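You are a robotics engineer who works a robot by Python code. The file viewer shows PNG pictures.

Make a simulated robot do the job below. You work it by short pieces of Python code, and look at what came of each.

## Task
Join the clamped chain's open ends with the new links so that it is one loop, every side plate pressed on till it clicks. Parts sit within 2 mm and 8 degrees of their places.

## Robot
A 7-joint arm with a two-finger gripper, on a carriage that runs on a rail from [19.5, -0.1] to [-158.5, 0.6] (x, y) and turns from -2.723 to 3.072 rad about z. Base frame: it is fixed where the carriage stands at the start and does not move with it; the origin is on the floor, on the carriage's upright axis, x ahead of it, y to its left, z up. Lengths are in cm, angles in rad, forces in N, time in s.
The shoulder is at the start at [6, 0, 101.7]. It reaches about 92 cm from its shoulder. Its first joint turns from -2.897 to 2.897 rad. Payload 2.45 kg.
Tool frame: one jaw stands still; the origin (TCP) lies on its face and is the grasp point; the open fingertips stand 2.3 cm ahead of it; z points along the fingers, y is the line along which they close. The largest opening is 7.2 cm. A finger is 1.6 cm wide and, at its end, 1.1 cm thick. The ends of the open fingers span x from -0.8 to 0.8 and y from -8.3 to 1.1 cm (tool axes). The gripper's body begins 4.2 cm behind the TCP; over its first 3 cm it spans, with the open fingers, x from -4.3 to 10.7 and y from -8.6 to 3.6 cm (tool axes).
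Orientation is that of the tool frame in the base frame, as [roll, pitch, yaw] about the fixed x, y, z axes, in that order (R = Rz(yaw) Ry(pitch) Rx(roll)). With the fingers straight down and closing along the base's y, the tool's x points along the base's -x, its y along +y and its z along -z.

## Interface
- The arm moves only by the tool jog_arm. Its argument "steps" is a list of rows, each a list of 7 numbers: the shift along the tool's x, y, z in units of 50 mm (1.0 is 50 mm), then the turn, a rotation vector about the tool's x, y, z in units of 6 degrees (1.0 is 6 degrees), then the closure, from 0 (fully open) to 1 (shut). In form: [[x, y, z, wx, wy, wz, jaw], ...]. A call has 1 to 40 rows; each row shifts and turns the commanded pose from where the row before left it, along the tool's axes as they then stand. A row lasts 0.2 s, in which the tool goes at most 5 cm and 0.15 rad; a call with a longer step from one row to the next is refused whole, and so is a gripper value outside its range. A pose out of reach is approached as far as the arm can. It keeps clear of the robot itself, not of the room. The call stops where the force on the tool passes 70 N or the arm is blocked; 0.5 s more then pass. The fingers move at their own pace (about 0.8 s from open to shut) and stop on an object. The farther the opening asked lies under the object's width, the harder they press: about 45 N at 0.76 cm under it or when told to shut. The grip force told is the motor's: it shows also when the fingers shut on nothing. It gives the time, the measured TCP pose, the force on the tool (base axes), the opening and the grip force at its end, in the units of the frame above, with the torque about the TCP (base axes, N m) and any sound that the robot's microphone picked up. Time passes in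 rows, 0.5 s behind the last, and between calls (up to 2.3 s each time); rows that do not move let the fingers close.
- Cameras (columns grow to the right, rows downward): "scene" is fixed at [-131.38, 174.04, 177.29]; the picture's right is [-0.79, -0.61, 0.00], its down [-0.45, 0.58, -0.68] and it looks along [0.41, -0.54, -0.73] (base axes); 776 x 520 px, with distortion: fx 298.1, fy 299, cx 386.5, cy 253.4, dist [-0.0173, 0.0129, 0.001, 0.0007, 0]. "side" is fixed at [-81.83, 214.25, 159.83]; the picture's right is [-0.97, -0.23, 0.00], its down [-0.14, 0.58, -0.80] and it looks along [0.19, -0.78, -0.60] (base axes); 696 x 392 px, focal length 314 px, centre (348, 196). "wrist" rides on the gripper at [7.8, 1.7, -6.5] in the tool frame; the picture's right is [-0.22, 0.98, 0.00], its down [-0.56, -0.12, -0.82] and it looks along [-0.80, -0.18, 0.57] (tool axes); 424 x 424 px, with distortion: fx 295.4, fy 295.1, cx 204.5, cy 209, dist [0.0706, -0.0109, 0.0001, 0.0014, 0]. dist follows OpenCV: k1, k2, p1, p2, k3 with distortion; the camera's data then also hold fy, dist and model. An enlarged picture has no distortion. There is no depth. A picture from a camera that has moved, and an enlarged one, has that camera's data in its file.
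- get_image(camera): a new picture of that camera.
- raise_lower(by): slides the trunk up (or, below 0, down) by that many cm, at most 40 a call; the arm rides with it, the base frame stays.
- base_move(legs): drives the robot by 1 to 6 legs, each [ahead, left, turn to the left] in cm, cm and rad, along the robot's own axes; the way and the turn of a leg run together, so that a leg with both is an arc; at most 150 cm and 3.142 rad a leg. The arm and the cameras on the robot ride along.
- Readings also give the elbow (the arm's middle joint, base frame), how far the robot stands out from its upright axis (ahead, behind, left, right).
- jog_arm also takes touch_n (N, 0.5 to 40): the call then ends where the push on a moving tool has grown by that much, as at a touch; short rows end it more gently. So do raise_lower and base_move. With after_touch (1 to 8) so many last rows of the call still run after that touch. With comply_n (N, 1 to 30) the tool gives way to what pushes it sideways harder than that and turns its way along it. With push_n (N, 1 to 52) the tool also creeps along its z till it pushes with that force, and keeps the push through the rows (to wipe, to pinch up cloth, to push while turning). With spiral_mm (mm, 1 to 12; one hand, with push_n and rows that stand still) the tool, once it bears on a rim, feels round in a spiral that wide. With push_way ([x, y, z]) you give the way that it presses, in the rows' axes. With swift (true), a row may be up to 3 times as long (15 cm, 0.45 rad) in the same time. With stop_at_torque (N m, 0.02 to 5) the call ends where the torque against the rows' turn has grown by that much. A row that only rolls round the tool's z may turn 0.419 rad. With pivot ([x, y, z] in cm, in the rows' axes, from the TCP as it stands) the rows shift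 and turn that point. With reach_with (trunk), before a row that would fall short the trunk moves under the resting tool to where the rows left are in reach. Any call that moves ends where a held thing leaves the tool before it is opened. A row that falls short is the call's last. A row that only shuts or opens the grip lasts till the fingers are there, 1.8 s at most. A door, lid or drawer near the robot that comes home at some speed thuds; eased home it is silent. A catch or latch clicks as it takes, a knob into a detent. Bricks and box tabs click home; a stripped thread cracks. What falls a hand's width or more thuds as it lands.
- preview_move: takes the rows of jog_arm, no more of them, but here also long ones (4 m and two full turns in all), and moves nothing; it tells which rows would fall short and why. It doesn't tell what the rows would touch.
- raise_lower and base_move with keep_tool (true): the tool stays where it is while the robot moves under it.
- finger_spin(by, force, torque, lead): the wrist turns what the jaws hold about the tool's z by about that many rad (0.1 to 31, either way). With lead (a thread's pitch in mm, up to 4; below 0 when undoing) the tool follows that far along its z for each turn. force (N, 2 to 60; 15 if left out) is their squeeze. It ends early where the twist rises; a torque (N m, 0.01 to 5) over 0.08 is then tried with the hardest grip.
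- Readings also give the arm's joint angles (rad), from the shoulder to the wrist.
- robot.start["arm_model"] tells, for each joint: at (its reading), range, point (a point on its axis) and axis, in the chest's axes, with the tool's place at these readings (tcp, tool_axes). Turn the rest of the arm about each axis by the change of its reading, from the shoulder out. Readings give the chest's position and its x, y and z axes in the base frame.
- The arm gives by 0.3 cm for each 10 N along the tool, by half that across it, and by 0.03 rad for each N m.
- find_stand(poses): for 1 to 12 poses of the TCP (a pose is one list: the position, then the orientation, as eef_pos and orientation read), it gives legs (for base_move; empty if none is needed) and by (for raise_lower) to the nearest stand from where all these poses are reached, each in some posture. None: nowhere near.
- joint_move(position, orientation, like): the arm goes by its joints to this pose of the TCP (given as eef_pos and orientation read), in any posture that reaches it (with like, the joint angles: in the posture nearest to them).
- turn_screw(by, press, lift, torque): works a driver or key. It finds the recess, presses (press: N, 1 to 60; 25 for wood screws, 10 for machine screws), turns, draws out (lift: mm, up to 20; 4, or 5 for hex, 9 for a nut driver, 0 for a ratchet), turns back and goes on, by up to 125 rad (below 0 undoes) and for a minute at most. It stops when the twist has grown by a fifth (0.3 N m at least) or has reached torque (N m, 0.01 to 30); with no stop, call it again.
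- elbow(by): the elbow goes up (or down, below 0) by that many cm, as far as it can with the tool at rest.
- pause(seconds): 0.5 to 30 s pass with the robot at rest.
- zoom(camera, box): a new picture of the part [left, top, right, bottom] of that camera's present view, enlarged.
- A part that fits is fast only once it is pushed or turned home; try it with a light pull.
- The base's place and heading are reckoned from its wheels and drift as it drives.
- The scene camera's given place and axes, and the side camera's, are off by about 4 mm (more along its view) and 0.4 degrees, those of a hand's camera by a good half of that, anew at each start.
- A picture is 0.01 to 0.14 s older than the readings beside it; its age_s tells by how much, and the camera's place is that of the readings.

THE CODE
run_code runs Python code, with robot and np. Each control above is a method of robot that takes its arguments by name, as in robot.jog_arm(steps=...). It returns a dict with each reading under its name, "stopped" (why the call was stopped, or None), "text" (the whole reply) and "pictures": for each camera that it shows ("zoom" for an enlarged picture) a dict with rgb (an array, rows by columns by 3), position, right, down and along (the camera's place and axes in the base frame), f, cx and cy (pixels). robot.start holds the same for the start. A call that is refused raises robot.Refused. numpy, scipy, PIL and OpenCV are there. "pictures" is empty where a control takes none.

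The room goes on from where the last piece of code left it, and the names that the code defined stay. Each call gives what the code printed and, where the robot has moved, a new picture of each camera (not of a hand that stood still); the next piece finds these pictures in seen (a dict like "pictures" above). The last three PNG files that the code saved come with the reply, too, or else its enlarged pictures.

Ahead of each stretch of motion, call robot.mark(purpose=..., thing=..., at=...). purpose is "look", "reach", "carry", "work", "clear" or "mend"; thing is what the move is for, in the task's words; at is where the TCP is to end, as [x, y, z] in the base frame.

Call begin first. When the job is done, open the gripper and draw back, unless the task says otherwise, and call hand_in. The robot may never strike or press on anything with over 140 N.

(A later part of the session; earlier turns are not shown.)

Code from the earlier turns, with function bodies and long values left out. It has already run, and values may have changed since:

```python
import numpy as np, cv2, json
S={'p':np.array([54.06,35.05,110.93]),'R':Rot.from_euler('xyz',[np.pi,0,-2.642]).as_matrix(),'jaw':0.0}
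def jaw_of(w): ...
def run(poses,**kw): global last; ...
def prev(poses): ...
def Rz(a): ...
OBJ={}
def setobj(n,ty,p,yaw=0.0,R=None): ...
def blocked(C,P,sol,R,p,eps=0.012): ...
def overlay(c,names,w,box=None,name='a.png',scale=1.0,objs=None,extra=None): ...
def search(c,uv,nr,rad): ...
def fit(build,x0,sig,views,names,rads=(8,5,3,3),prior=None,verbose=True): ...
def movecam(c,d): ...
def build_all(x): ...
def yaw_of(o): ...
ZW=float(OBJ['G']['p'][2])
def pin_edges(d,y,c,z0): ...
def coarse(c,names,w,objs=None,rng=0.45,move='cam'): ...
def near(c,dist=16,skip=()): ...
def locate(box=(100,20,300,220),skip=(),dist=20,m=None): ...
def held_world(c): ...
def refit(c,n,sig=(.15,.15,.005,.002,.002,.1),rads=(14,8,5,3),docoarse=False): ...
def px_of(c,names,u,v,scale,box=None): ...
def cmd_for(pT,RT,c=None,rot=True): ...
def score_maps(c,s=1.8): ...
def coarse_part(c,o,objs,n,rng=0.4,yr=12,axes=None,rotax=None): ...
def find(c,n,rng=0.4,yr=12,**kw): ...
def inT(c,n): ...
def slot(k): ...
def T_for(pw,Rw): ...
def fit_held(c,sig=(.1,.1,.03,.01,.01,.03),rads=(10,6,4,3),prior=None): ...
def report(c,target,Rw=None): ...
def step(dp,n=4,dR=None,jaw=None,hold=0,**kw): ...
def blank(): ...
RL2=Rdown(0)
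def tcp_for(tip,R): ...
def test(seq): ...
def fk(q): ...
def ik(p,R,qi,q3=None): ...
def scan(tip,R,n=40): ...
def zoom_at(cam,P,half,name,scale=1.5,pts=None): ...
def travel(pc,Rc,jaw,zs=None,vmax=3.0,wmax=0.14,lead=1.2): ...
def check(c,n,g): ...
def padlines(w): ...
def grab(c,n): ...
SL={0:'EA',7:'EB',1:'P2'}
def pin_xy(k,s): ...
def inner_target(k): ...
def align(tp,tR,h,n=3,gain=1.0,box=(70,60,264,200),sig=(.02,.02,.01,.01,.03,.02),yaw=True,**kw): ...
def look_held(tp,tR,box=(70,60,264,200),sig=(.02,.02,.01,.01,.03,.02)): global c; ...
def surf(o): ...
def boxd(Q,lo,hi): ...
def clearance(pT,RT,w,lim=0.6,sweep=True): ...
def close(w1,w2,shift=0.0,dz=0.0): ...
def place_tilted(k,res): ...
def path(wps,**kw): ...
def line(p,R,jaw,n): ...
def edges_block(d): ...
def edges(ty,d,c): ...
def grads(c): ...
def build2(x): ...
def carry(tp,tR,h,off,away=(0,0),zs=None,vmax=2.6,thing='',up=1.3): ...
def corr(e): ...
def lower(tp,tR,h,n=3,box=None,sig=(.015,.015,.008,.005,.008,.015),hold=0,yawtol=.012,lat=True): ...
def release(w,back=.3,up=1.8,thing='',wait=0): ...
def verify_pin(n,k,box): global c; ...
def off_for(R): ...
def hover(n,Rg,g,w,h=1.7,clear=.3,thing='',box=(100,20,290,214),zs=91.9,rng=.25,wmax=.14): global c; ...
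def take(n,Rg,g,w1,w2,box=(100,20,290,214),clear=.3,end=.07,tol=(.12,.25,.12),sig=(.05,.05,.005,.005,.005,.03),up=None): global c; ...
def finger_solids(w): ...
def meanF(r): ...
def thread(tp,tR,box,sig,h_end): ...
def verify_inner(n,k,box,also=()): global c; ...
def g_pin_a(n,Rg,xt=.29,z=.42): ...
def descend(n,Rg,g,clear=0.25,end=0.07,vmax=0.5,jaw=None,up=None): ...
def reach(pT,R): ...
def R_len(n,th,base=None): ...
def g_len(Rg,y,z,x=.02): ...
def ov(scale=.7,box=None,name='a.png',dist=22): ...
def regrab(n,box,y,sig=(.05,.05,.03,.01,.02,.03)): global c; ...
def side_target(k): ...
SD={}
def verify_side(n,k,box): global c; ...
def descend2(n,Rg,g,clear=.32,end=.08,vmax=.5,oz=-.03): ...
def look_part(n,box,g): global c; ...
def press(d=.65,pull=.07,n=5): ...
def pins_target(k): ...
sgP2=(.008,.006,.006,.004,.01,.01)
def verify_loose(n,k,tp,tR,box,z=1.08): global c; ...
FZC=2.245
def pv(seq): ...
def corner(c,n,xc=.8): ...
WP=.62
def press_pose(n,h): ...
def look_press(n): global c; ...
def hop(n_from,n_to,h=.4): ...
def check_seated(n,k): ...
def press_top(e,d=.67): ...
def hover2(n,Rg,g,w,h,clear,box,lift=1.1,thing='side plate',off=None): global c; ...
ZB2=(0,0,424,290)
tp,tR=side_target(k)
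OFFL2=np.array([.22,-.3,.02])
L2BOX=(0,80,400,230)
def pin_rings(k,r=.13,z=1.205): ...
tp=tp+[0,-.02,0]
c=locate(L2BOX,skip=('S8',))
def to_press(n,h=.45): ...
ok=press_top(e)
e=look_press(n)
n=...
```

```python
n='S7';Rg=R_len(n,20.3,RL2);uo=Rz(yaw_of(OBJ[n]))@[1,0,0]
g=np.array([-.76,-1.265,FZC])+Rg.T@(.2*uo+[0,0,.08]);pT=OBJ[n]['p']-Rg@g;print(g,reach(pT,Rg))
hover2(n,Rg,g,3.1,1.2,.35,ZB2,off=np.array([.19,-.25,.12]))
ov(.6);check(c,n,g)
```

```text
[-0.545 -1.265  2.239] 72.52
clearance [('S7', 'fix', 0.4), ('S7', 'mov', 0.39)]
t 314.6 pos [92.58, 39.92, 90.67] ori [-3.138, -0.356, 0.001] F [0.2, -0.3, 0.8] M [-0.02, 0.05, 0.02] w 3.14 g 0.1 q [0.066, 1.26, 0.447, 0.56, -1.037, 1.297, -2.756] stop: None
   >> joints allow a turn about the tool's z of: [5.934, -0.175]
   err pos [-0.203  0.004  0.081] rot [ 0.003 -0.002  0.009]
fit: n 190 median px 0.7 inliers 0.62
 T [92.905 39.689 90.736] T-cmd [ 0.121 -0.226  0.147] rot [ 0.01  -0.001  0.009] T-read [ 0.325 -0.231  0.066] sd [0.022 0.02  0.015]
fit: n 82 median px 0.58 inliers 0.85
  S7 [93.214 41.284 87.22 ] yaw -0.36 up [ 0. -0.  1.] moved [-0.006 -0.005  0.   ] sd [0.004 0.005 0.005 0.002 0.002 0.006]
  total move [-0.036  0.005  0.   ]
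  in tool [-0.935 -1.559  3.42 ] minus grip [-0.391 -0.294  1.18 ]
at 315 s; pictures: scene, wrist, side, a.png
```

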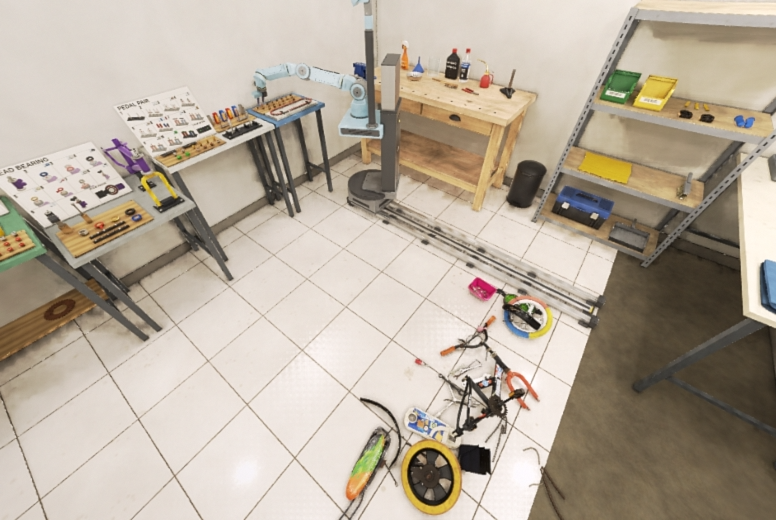

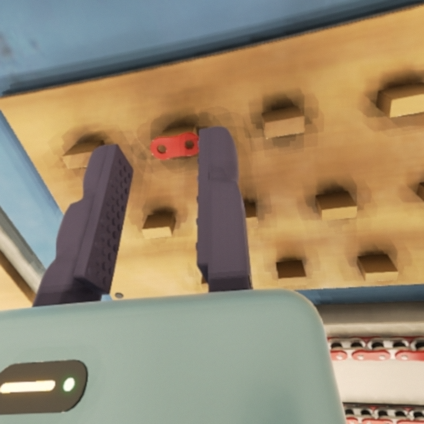

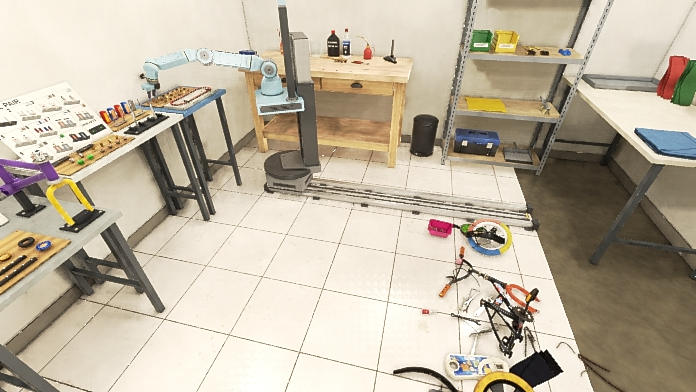

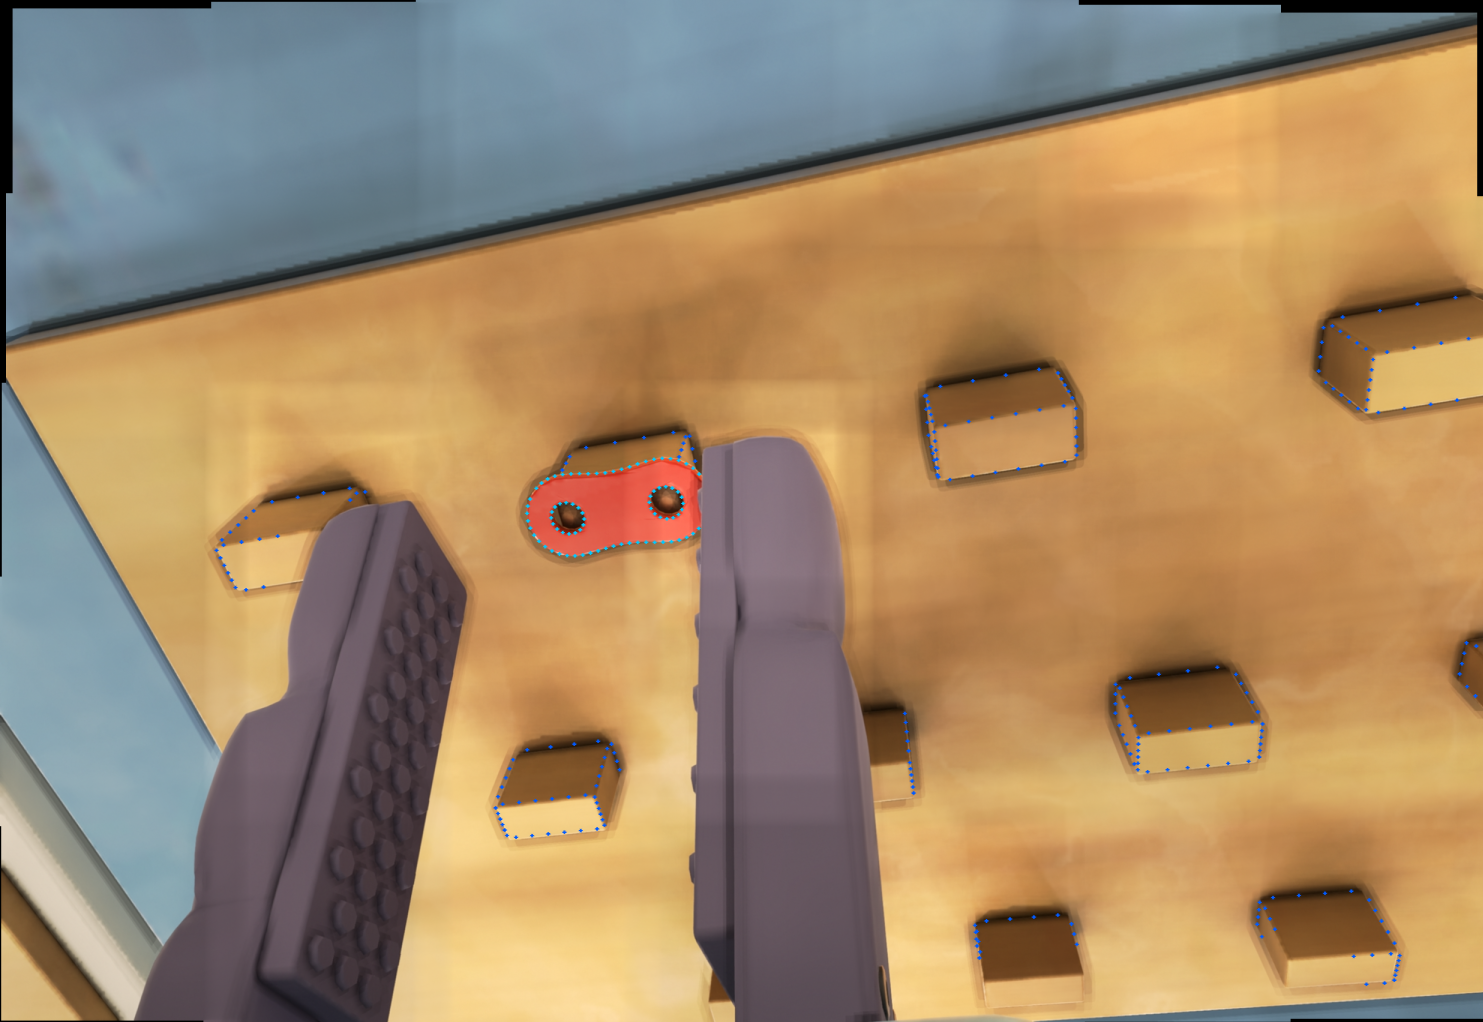

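```python
descend2(n,Rg,g,clear=.35,end=.15,oz=.19)
c=locate(ZB2,skip=(n,));find(c,n,rng=.15,yr=3);check(c,n,g);cc=corner(c,n,-.76)
ov(1.2,(500,600,1500,1250))
```

```text
t 316.1 pos [92.6, 40.22, 89.46] ori [-3.138, -0.356, 0.001] F [-0.5, -0.1, 0.2] M [0.0, 0.03, 0.02] w 3.14 g 0.2 q [0.065, 1.278, 0.445, 0.56, -1.035, 1.276, -2.74] stop: None
   >> joints allow a turn about the tool's z of: [5.934, -0.175]
   err pos [-0.217  0.147  0.13 ] rot [ 0.003 -0.002  0.009]
fit: n 183 median px 0.95 inliers 0.58
 T [92.958 39.866 89.425] T-cmd [ 0.141 -0.208  0.094] rot [ 0.009 -0.002  0.01 ] T-read [ 0.358 -0.354 -0.035] sd [0.02  0.019 0.015]
fit: n 79 median px 0.73 inliers 0.8
  S7 [93.226 41.286 87.22 ] yaw -0.24 up [ 0. -0.  1.] moved [ 0.002 -0.008  0.   ] sd [0.004 0.005 0.005 0.002 0.002 0.006]
  total move [0.012 0.002 0.   ]
  in tool [-0.517 -1.399  2.174] minus grip [ 0.028 -0.134 -0.066]
  low corners: plate axis beyond them by, height over its bottom [(np.float64(0.192), np.float64(-0.164)), (np.float64(0.211), np.float64(-0.143))]
at 316 s; pictures: scene, wrist, side, a.png
```

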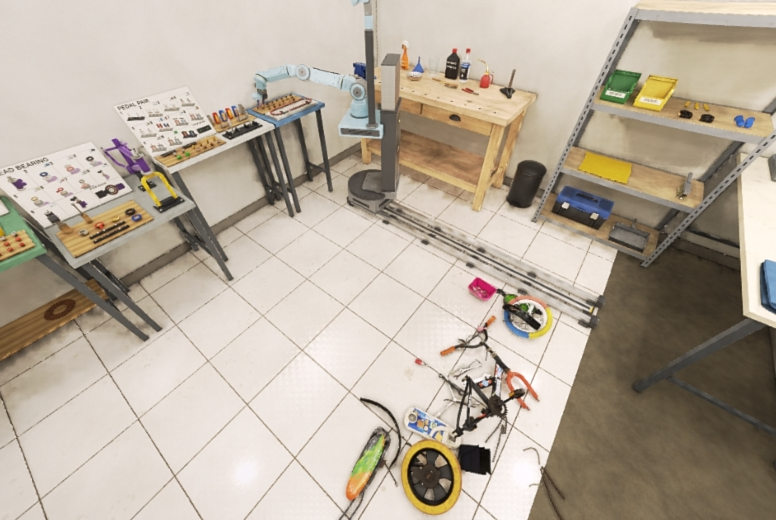

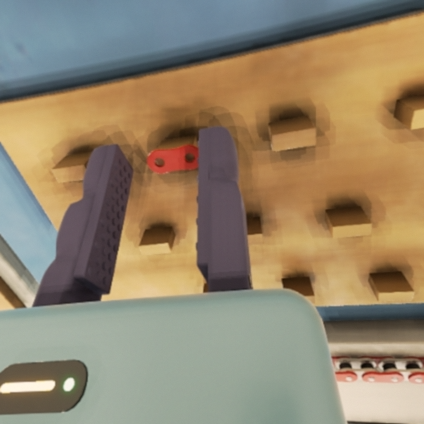

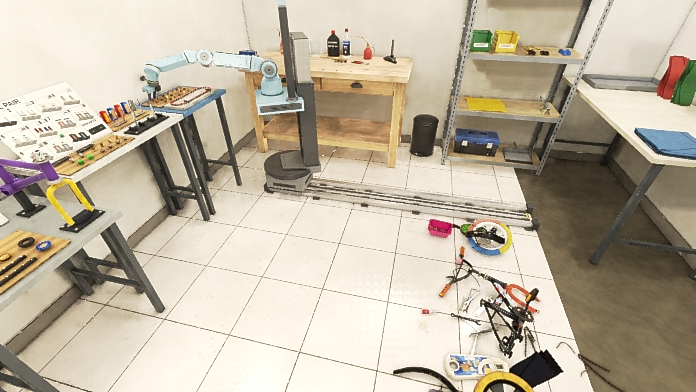

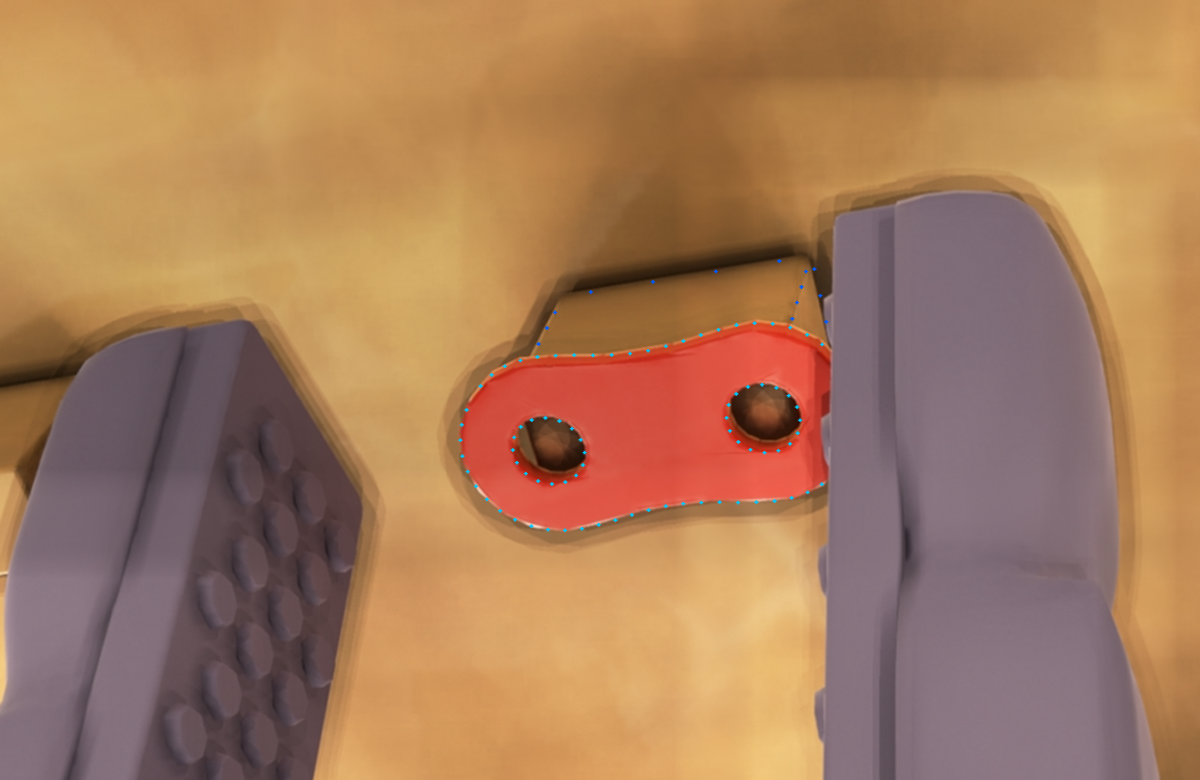

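```python
c=locate(ZB2,skip=(n,))
find(c,n,rng=.1,yr=3,sig=(.03,.03,.01,.005,.01,.03))
check(c,n,g);corner(c,n,-.76)
print(S['p'],S['jaw'],c['w'])
ov(1.0,None,'a.png') if False else None
```

```text
fit: n 183 median px 1.02 inliers 0.59
 T [92.952 39.864 89.421] T-cmd [ 0.135 -0.21   0.091] rot [ 0.01  -0.002  0.011] T-read [ 0.352 -0.356 -0.039] sd [0.021 0.019 0.015]
fit: n 78 median px 0.7 inliers 0.75
  S7 [93.222 41.285 87.221] yaw -0.37 up [ 0.001 -0.001  1.   ] moved [-0.004 -0.001  0.001] sd [0.005 0.006 0.01  0.005 0.009 0.006]
  total move [-0.004 -0.001  0.001]
  in tool [-0.514 -1.398  2.171] minus grip [ 0.031 -0.133 -0.068]
  low corners: plate axis beyond them by, height over its bottom [(np.float64(0.191), np.float64(-0.167)), (np.float64(0.215), np.float64(-0.146))]
[92.817 40.073 89.33 ] 0.5694444444444444 3.14
at 316 s; pictures: 2983_zoom.png, 2984_zoom.png, 2985_zoom.png
```

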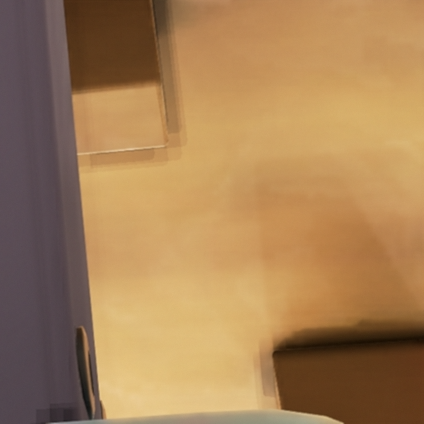

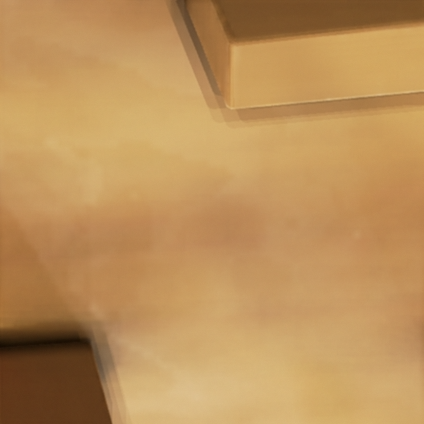

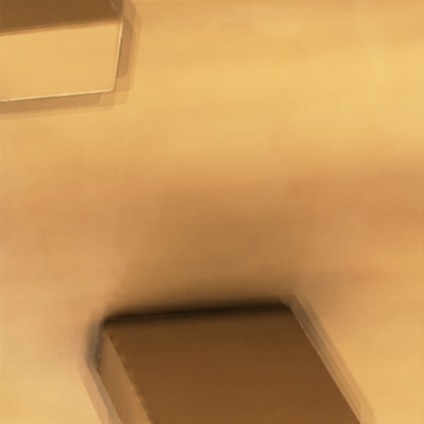

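```python
robot.mark(purpose='reach',thing='side plate',at=[float(v) for v in S['p']+[0,.04,.04]])
close(2.65,1.85,shift=.04,dz=.04)
regrab(n,ZB2,-1.27,sig=(.05,.05,.01,.005,.01,.03)); corner(c,n,-.76)
overlay(c,near(c,22),c['w'],None,'a.png',.6)
```

```text
t 317.4 pos [92.62, 40.21, 89.5] ori [-3.139, -0.354, 0.0] F [0.9, -0.4, -0.9] M [0.02, 0.0, 0.01] w 2.21 g 21.3 q [0.063, 1.278, 0.445, 0.559, -1.033, 1.278, -2.74] stop: None
   >> mean force: [-0.1, 0.19, -0.01]
   >> joints allow a turn about the tool's z of: [5.934, -0.175]
   err pos [-0.197  0.097  0.13 ] rot [0.002 0.    0.008]
fit: n 196 median px 0.95 inliers 0.63
 T [92.93  39.871 89.492] T-cmd [ 0.113 -0.242  0.122] rot [ 0.007 -0.003  0.01 ] T-read [ 0.31  -0.339 -0.008] sd [0.022 0.019 0.014]
fit: n 67 median px 0.85 inliers 0.8
  S7 [93.244 41.152 87.22 ] yaw -1.38 up [ 0.    -0.001  1.   ] moved [ 0.001 -0.006 -0.   ] sd [0.005 0.006 0.01  0.005 0.009 0.007]
  total move [ 0.021 -0.006 -0.   ]
  in tool [-0.5   -1.264  2.247] minus grip [0.044 0.001 0.008]
  low corners: plate axis beyond them by, height over its bottom [(np.float64(0.21), np.float64(-0.095)), (np.float64(0.274), np.float64(-0.083))]
at 317 s; pictures: scene, wrist, side, a.png
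```

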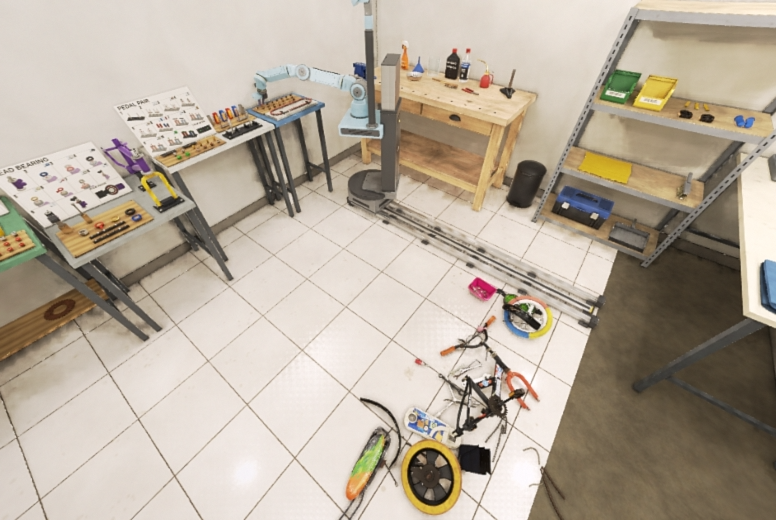

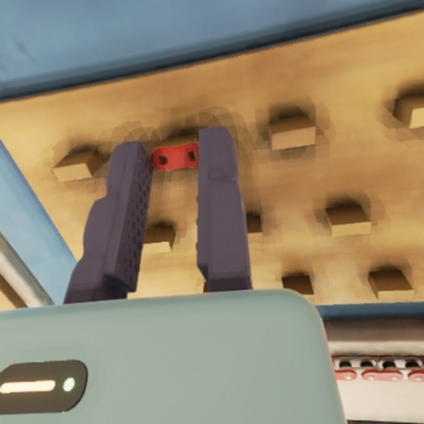

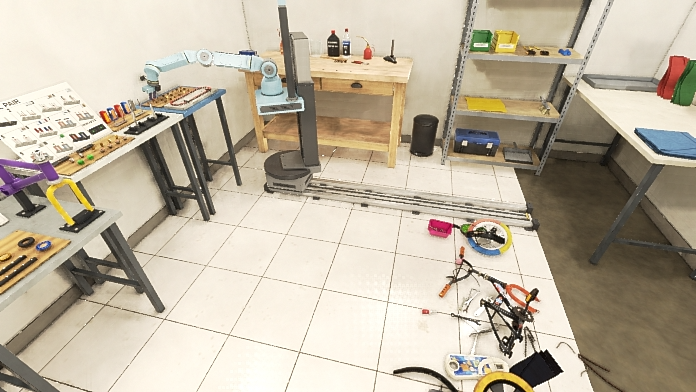

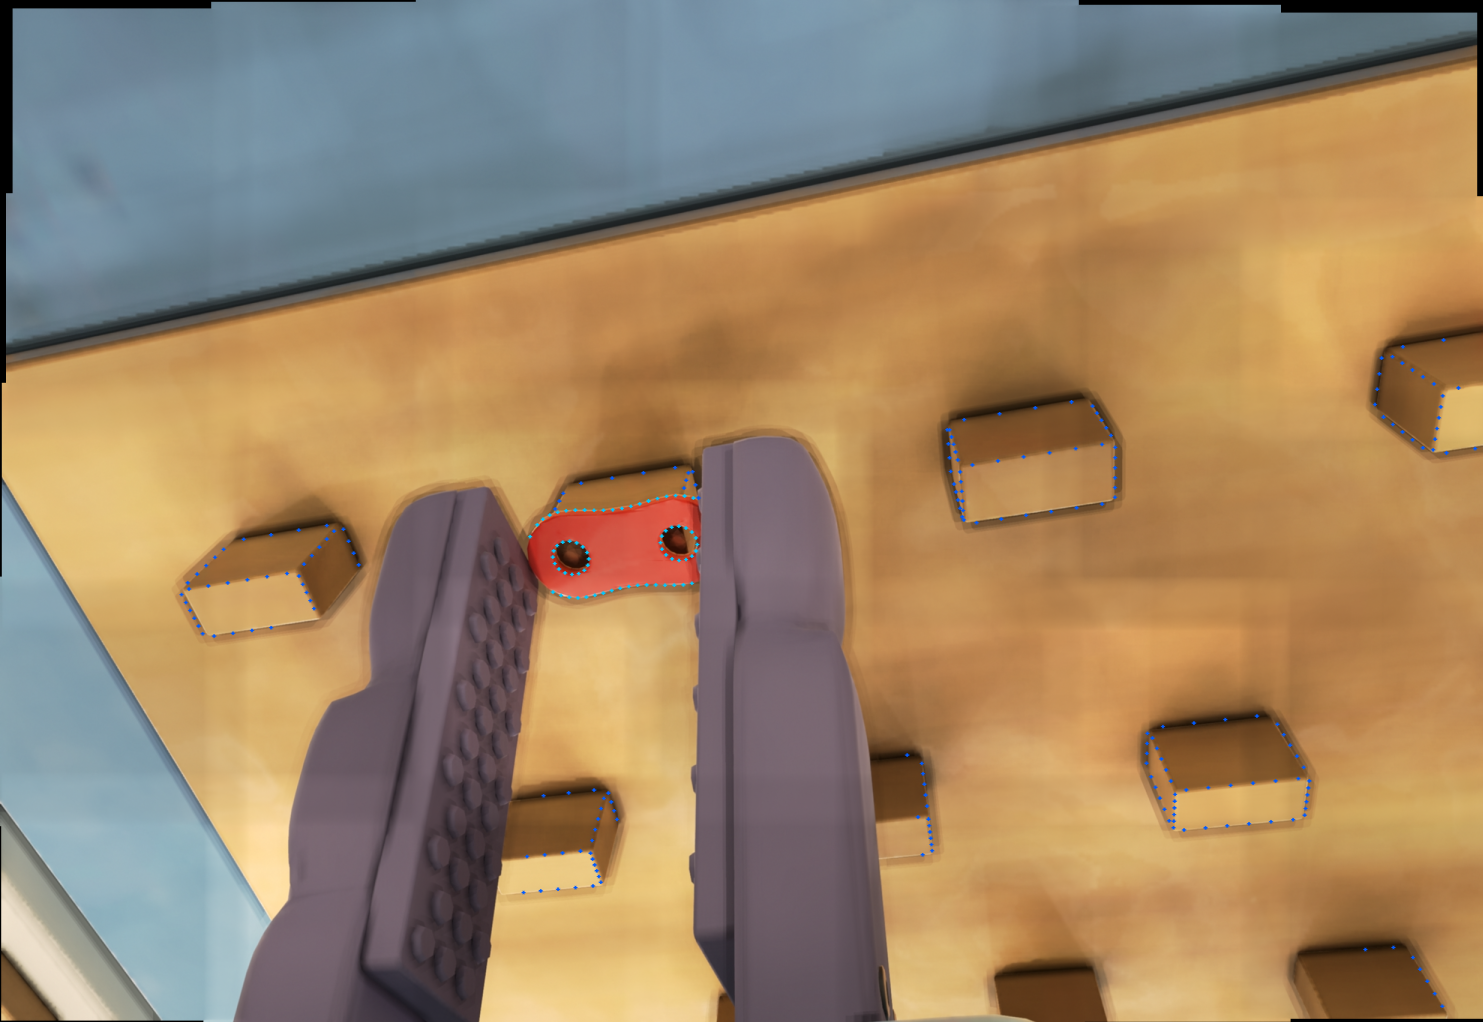

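```python
tp,tR=side_target(7);print(tp,yaw_of(OBJ[SL[7]]))
carry(tp+[0,-.04,0],tR,.28+.7,OFFL2,thing='side plate',up=1.3)
look_held(tp,tR,L2BOX,(.025,.012,.025,.008,.05,.03))
corner(c,n,-.76)
overlay(c,near(c,22),c['w'],None,'a.png',.7,extra=pin_rings(7))
```

```text
[67.215 38.519 87.758] -0.003698567540353774
t 320.4 pos [66.58, 37.42, 91.03] ori [-3.136, -0.363, 0.025] F [-0.1, 0.3, 0.6] M [0.0, -0.02, 0.02] w 2.21 g 21.7 q [0.014, 0.675, 0.394, 1.876, -1.18, 0.67, -1.721] stop: None
   >> joints allow a turn about the tool's z of: [6.283, -1.222]
   err pos [-0.127 -0.076  0.038] rot [ 0.    -0.005  0.003]
fit: n 509 median px 0.98 inliers 0.66
 T [66.79  37.132 91.01 ] T-cmd [ 0.083 -0.364  0.019] rot [ 0.005 -0.006  0.003] T-read [ 0.21  -0.288 -0.02 ] sd [0.028 0.03  0.014]
fit: n 68 median px 0.54 inliers 0.87
  held [-0.492 -1.262  2.265] d [ 0.008  0.002  0.017 -0.002  0.011 -0.003] sd [0.015 0.007 0.016 0.007 0.023 0.01 ]
  PART-TARGET [-0.115 -0.095  0.973] rot deg [ 0.121 -0.951  0.3  ]
  low corners: plate axis beyond them by, height over its bottom [(np.float64(0.228), np.float64(-0.082)), (np.float64(0.287), np.float64(-0.064))]
at 320 s; pictures: scene, wrist, side, a.png
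```

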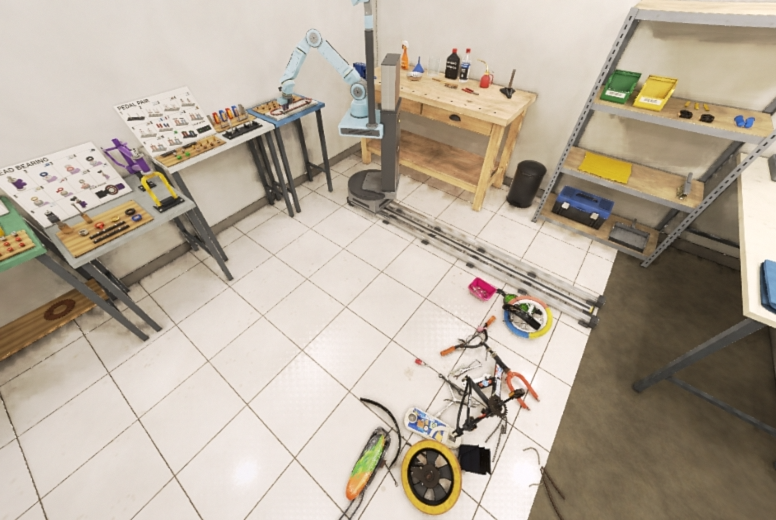

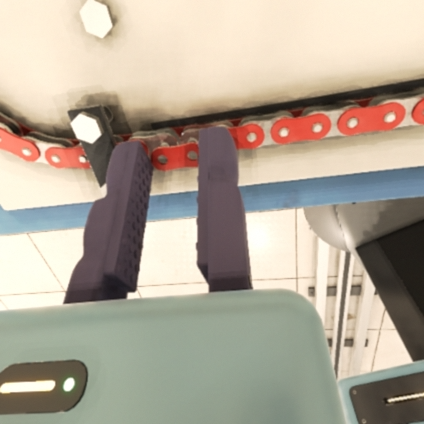

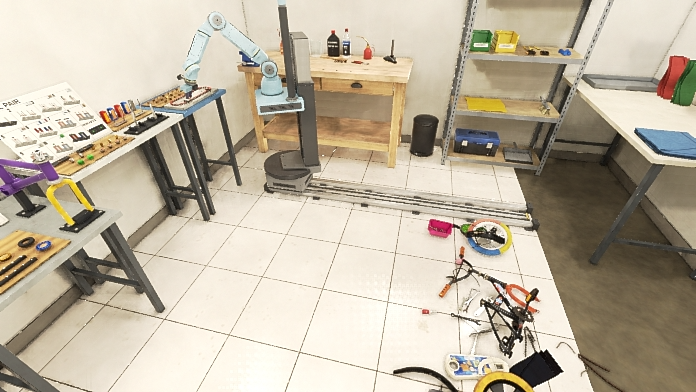

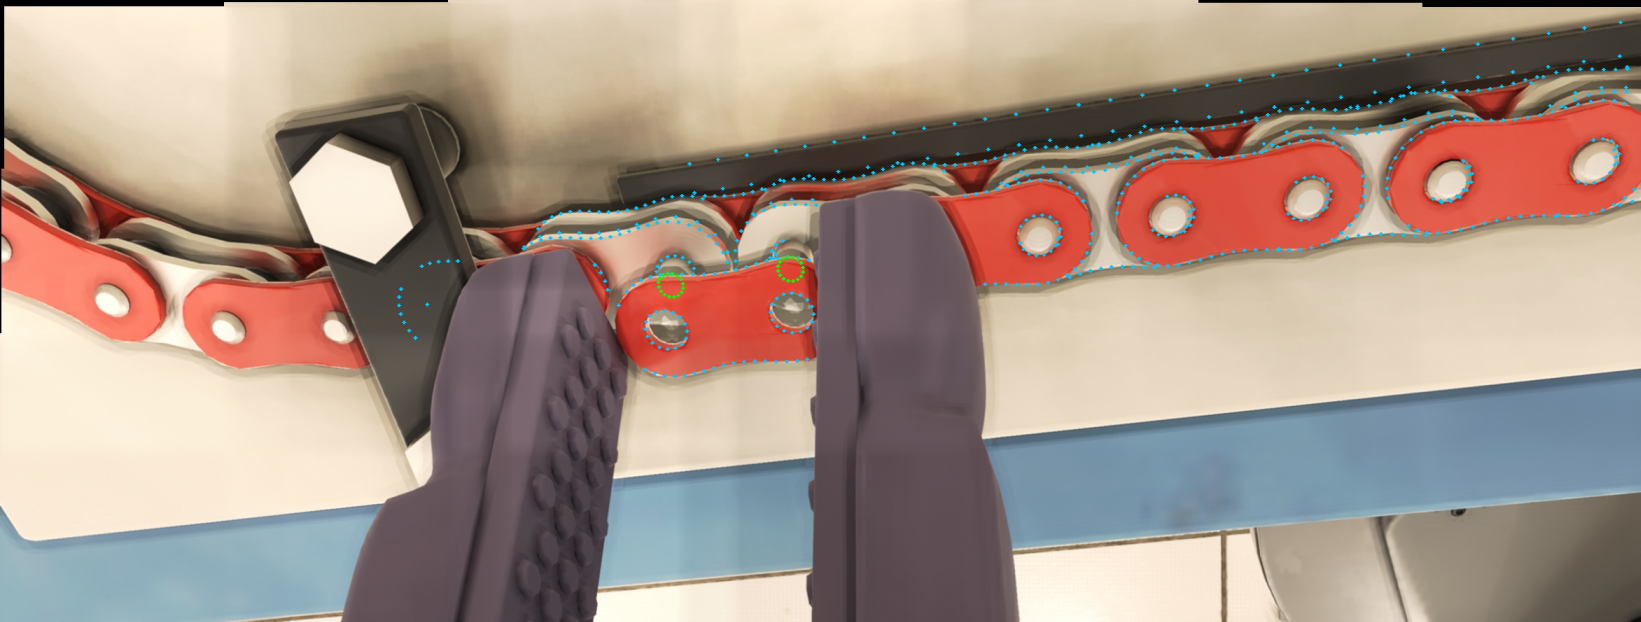

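```python
te=tp+[0,-.025,0]
lower(te,tR,.45,n=3,box=L2BOX,sig=sgP2,hold=1)
corner(c,n,-.76)
overlay(c,near(c,22),c['w'],(820,760,1420,1160),'a.png',2.4,extra=pin_rings(7))
overlay(c,[],c['w'],(520,660,1420,1160),'b.png',1.6)
```

```text
  PART-TARGET [-0.115 -0.07   0.973] rot deg [ 0.121 -0.951  0.3  ]
t 321.3 pos [66.6, 37.48, 90.59] ori [-3.136, -0.363, 0.027] F [0.5, -0.1, -0.3] M [-0.02, 0.03, 0.0] w 2.21 g 21.8 q [0.01, 0.686, 0.387, 1.873, -1.189, 0.661, -1.709] stop: None
   >> joints allow a turn about the tool's z of: [6.283, -1.222]
   err pos [-0.187 -0.05   0.121] rot [ 0.    -0.005  0.005]
fit: n 415 median px 0.89 inliers 0.66
 T [66.918 37.193 90.454] T-cmd [ 0.131 -0.337 -0.015] rot [ 0.005 -0.006  0.005] T-read [ 0.318 -0.287 -0.136] sd [0.029 0.033 0.018]
fit: n 69 median px 0.73 inliers 0.9
  held [-0.494 -1.262  2.264] d [-0.002 -0.    -0.001  0.    -0.001 -0.004] sd [0.005 0.004 0.005 0.004 0.009 0.006]
  PART-TARGET [ 0.009 -0.007  0.417] rot deg [ 0.074 -0.925  0.655]
  low corners: plate axis beyond them by, height over its bottom [(np.float64(0.231), np.float64(-0.084)), (np.float64(0.28), np.float64(-0.063))]
at 321 s; pictures: scene, wrist, side, a.png, b.png
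```

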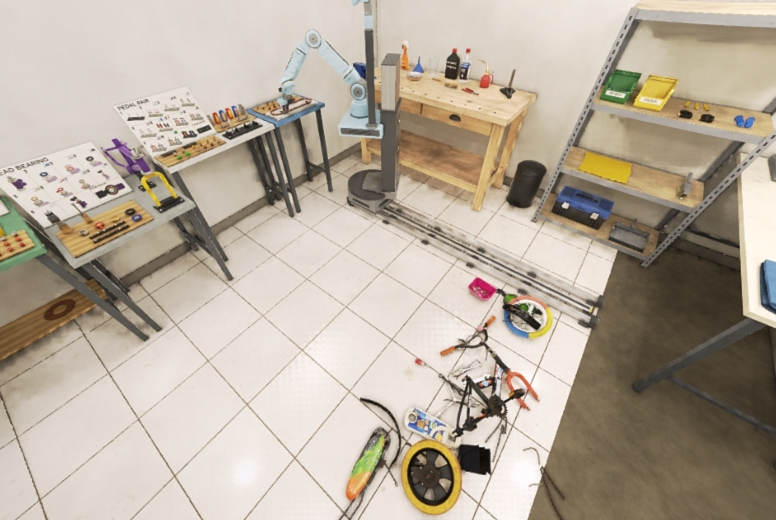

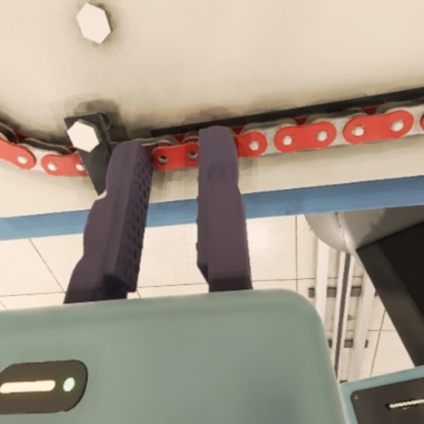

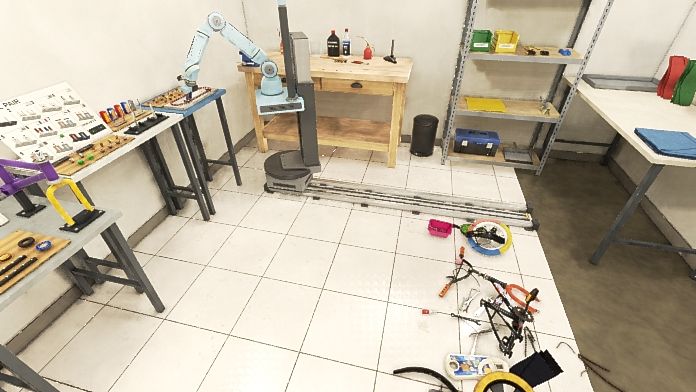

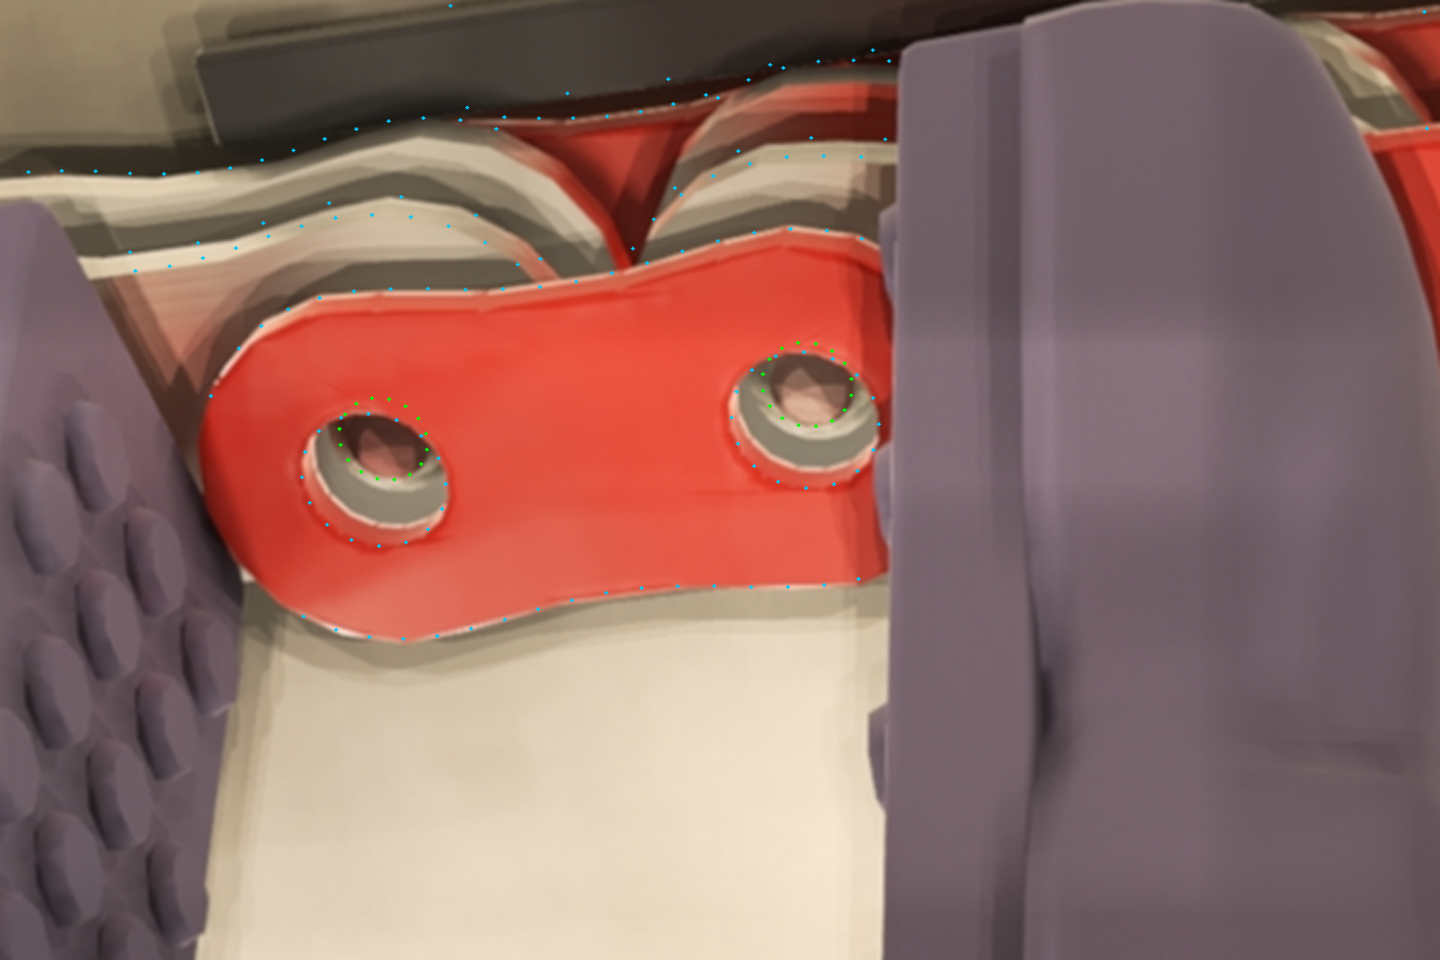

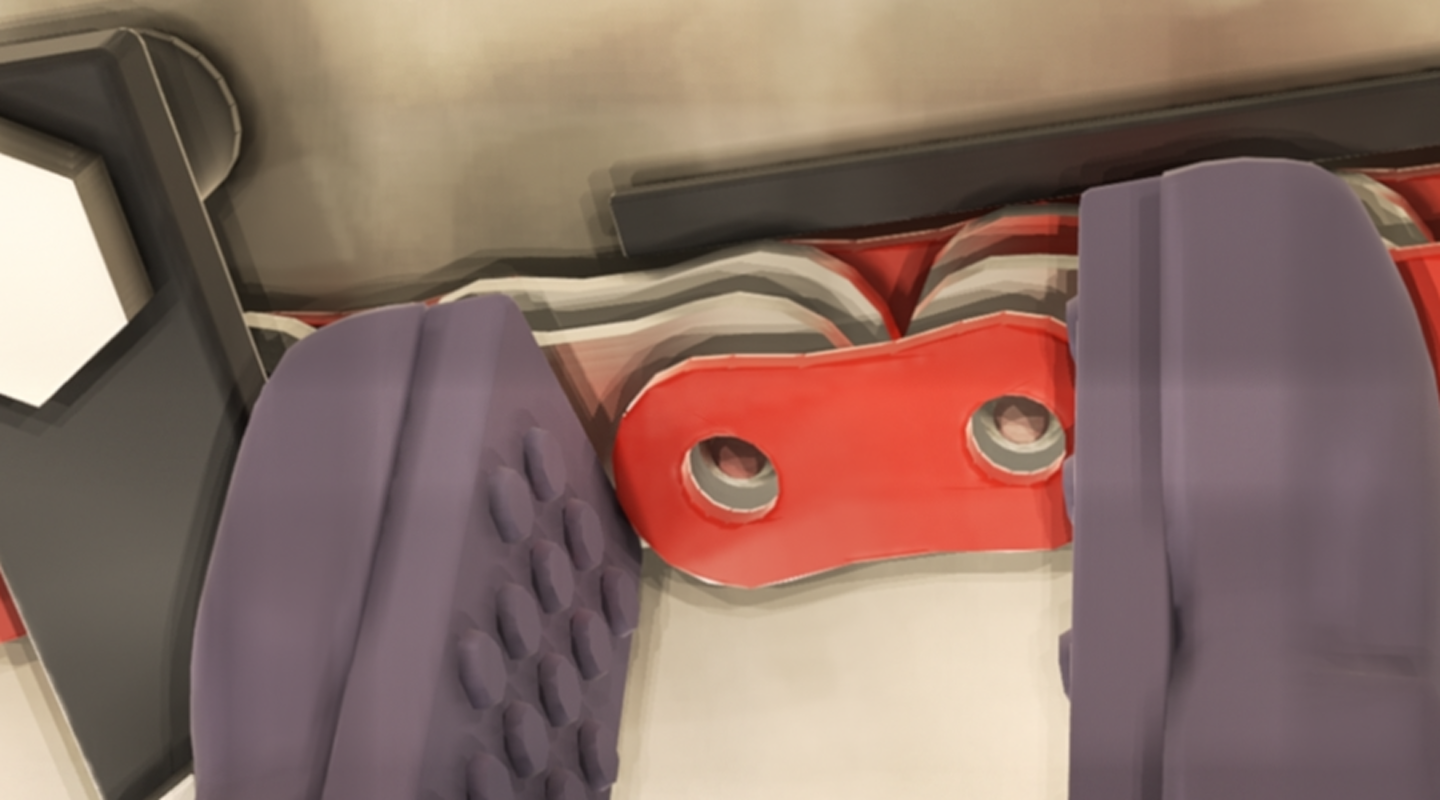

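```python
release(2.56,.05,1.5,'side plate',wait=1)
verify_loose('S7',7,tp,tR,L2BOX,z=1.085)
overlay(c,near(c,22),c['w'],(620,660,1420,1160),'a.png',1.8,extra=pin_rings(7))
overlay(c,[],c['w'],(620,660,1420,1160),'b.png',1.8)
```

```text
t 323.1 pos [66.85, 37.39, 92.07] ori [-3.136, -0.363, 0.027] F [0.3, -0.6, 0.0] M [0.02, 0.02, -0.02] w 2.6 g 0.1 q [0.03, 0.66, 0.41, 1.866, -1.157, 0.693, -1.765] stop: None
   >> joints allow a turn about the tool's z of: [6.283, -1.222]
   err pos [ 0.062 -0.09   0.101] rot [ 0.    -0.005  0.005]
fit: n 578 median px 0.93 inliers 0.67
 T [67.042 37.104 92.054] T-cmd [ 0.254 -0.376  0.086] rot [ 0.005 -0.004  0.004] T-read [ 0.192 -0.286 -0.016] sd [0.031 0.031 0.015]
fit: n 70 median px 0.36 inliers 0.9
  S7 [67.219 38.516 87.913] yaw 1.01 up [ 0.008 -0.009  1.   ] moved [ 0.004 -0.003 -0.   ] sd [0.021 0.015 0.053 0.028 0.029 0.012]
  plate bottom over the floor 1.085 off its pins [ 0.004 -0.003]
at 323 s; pictures: scene, wrist, side, a.png, b.png
```

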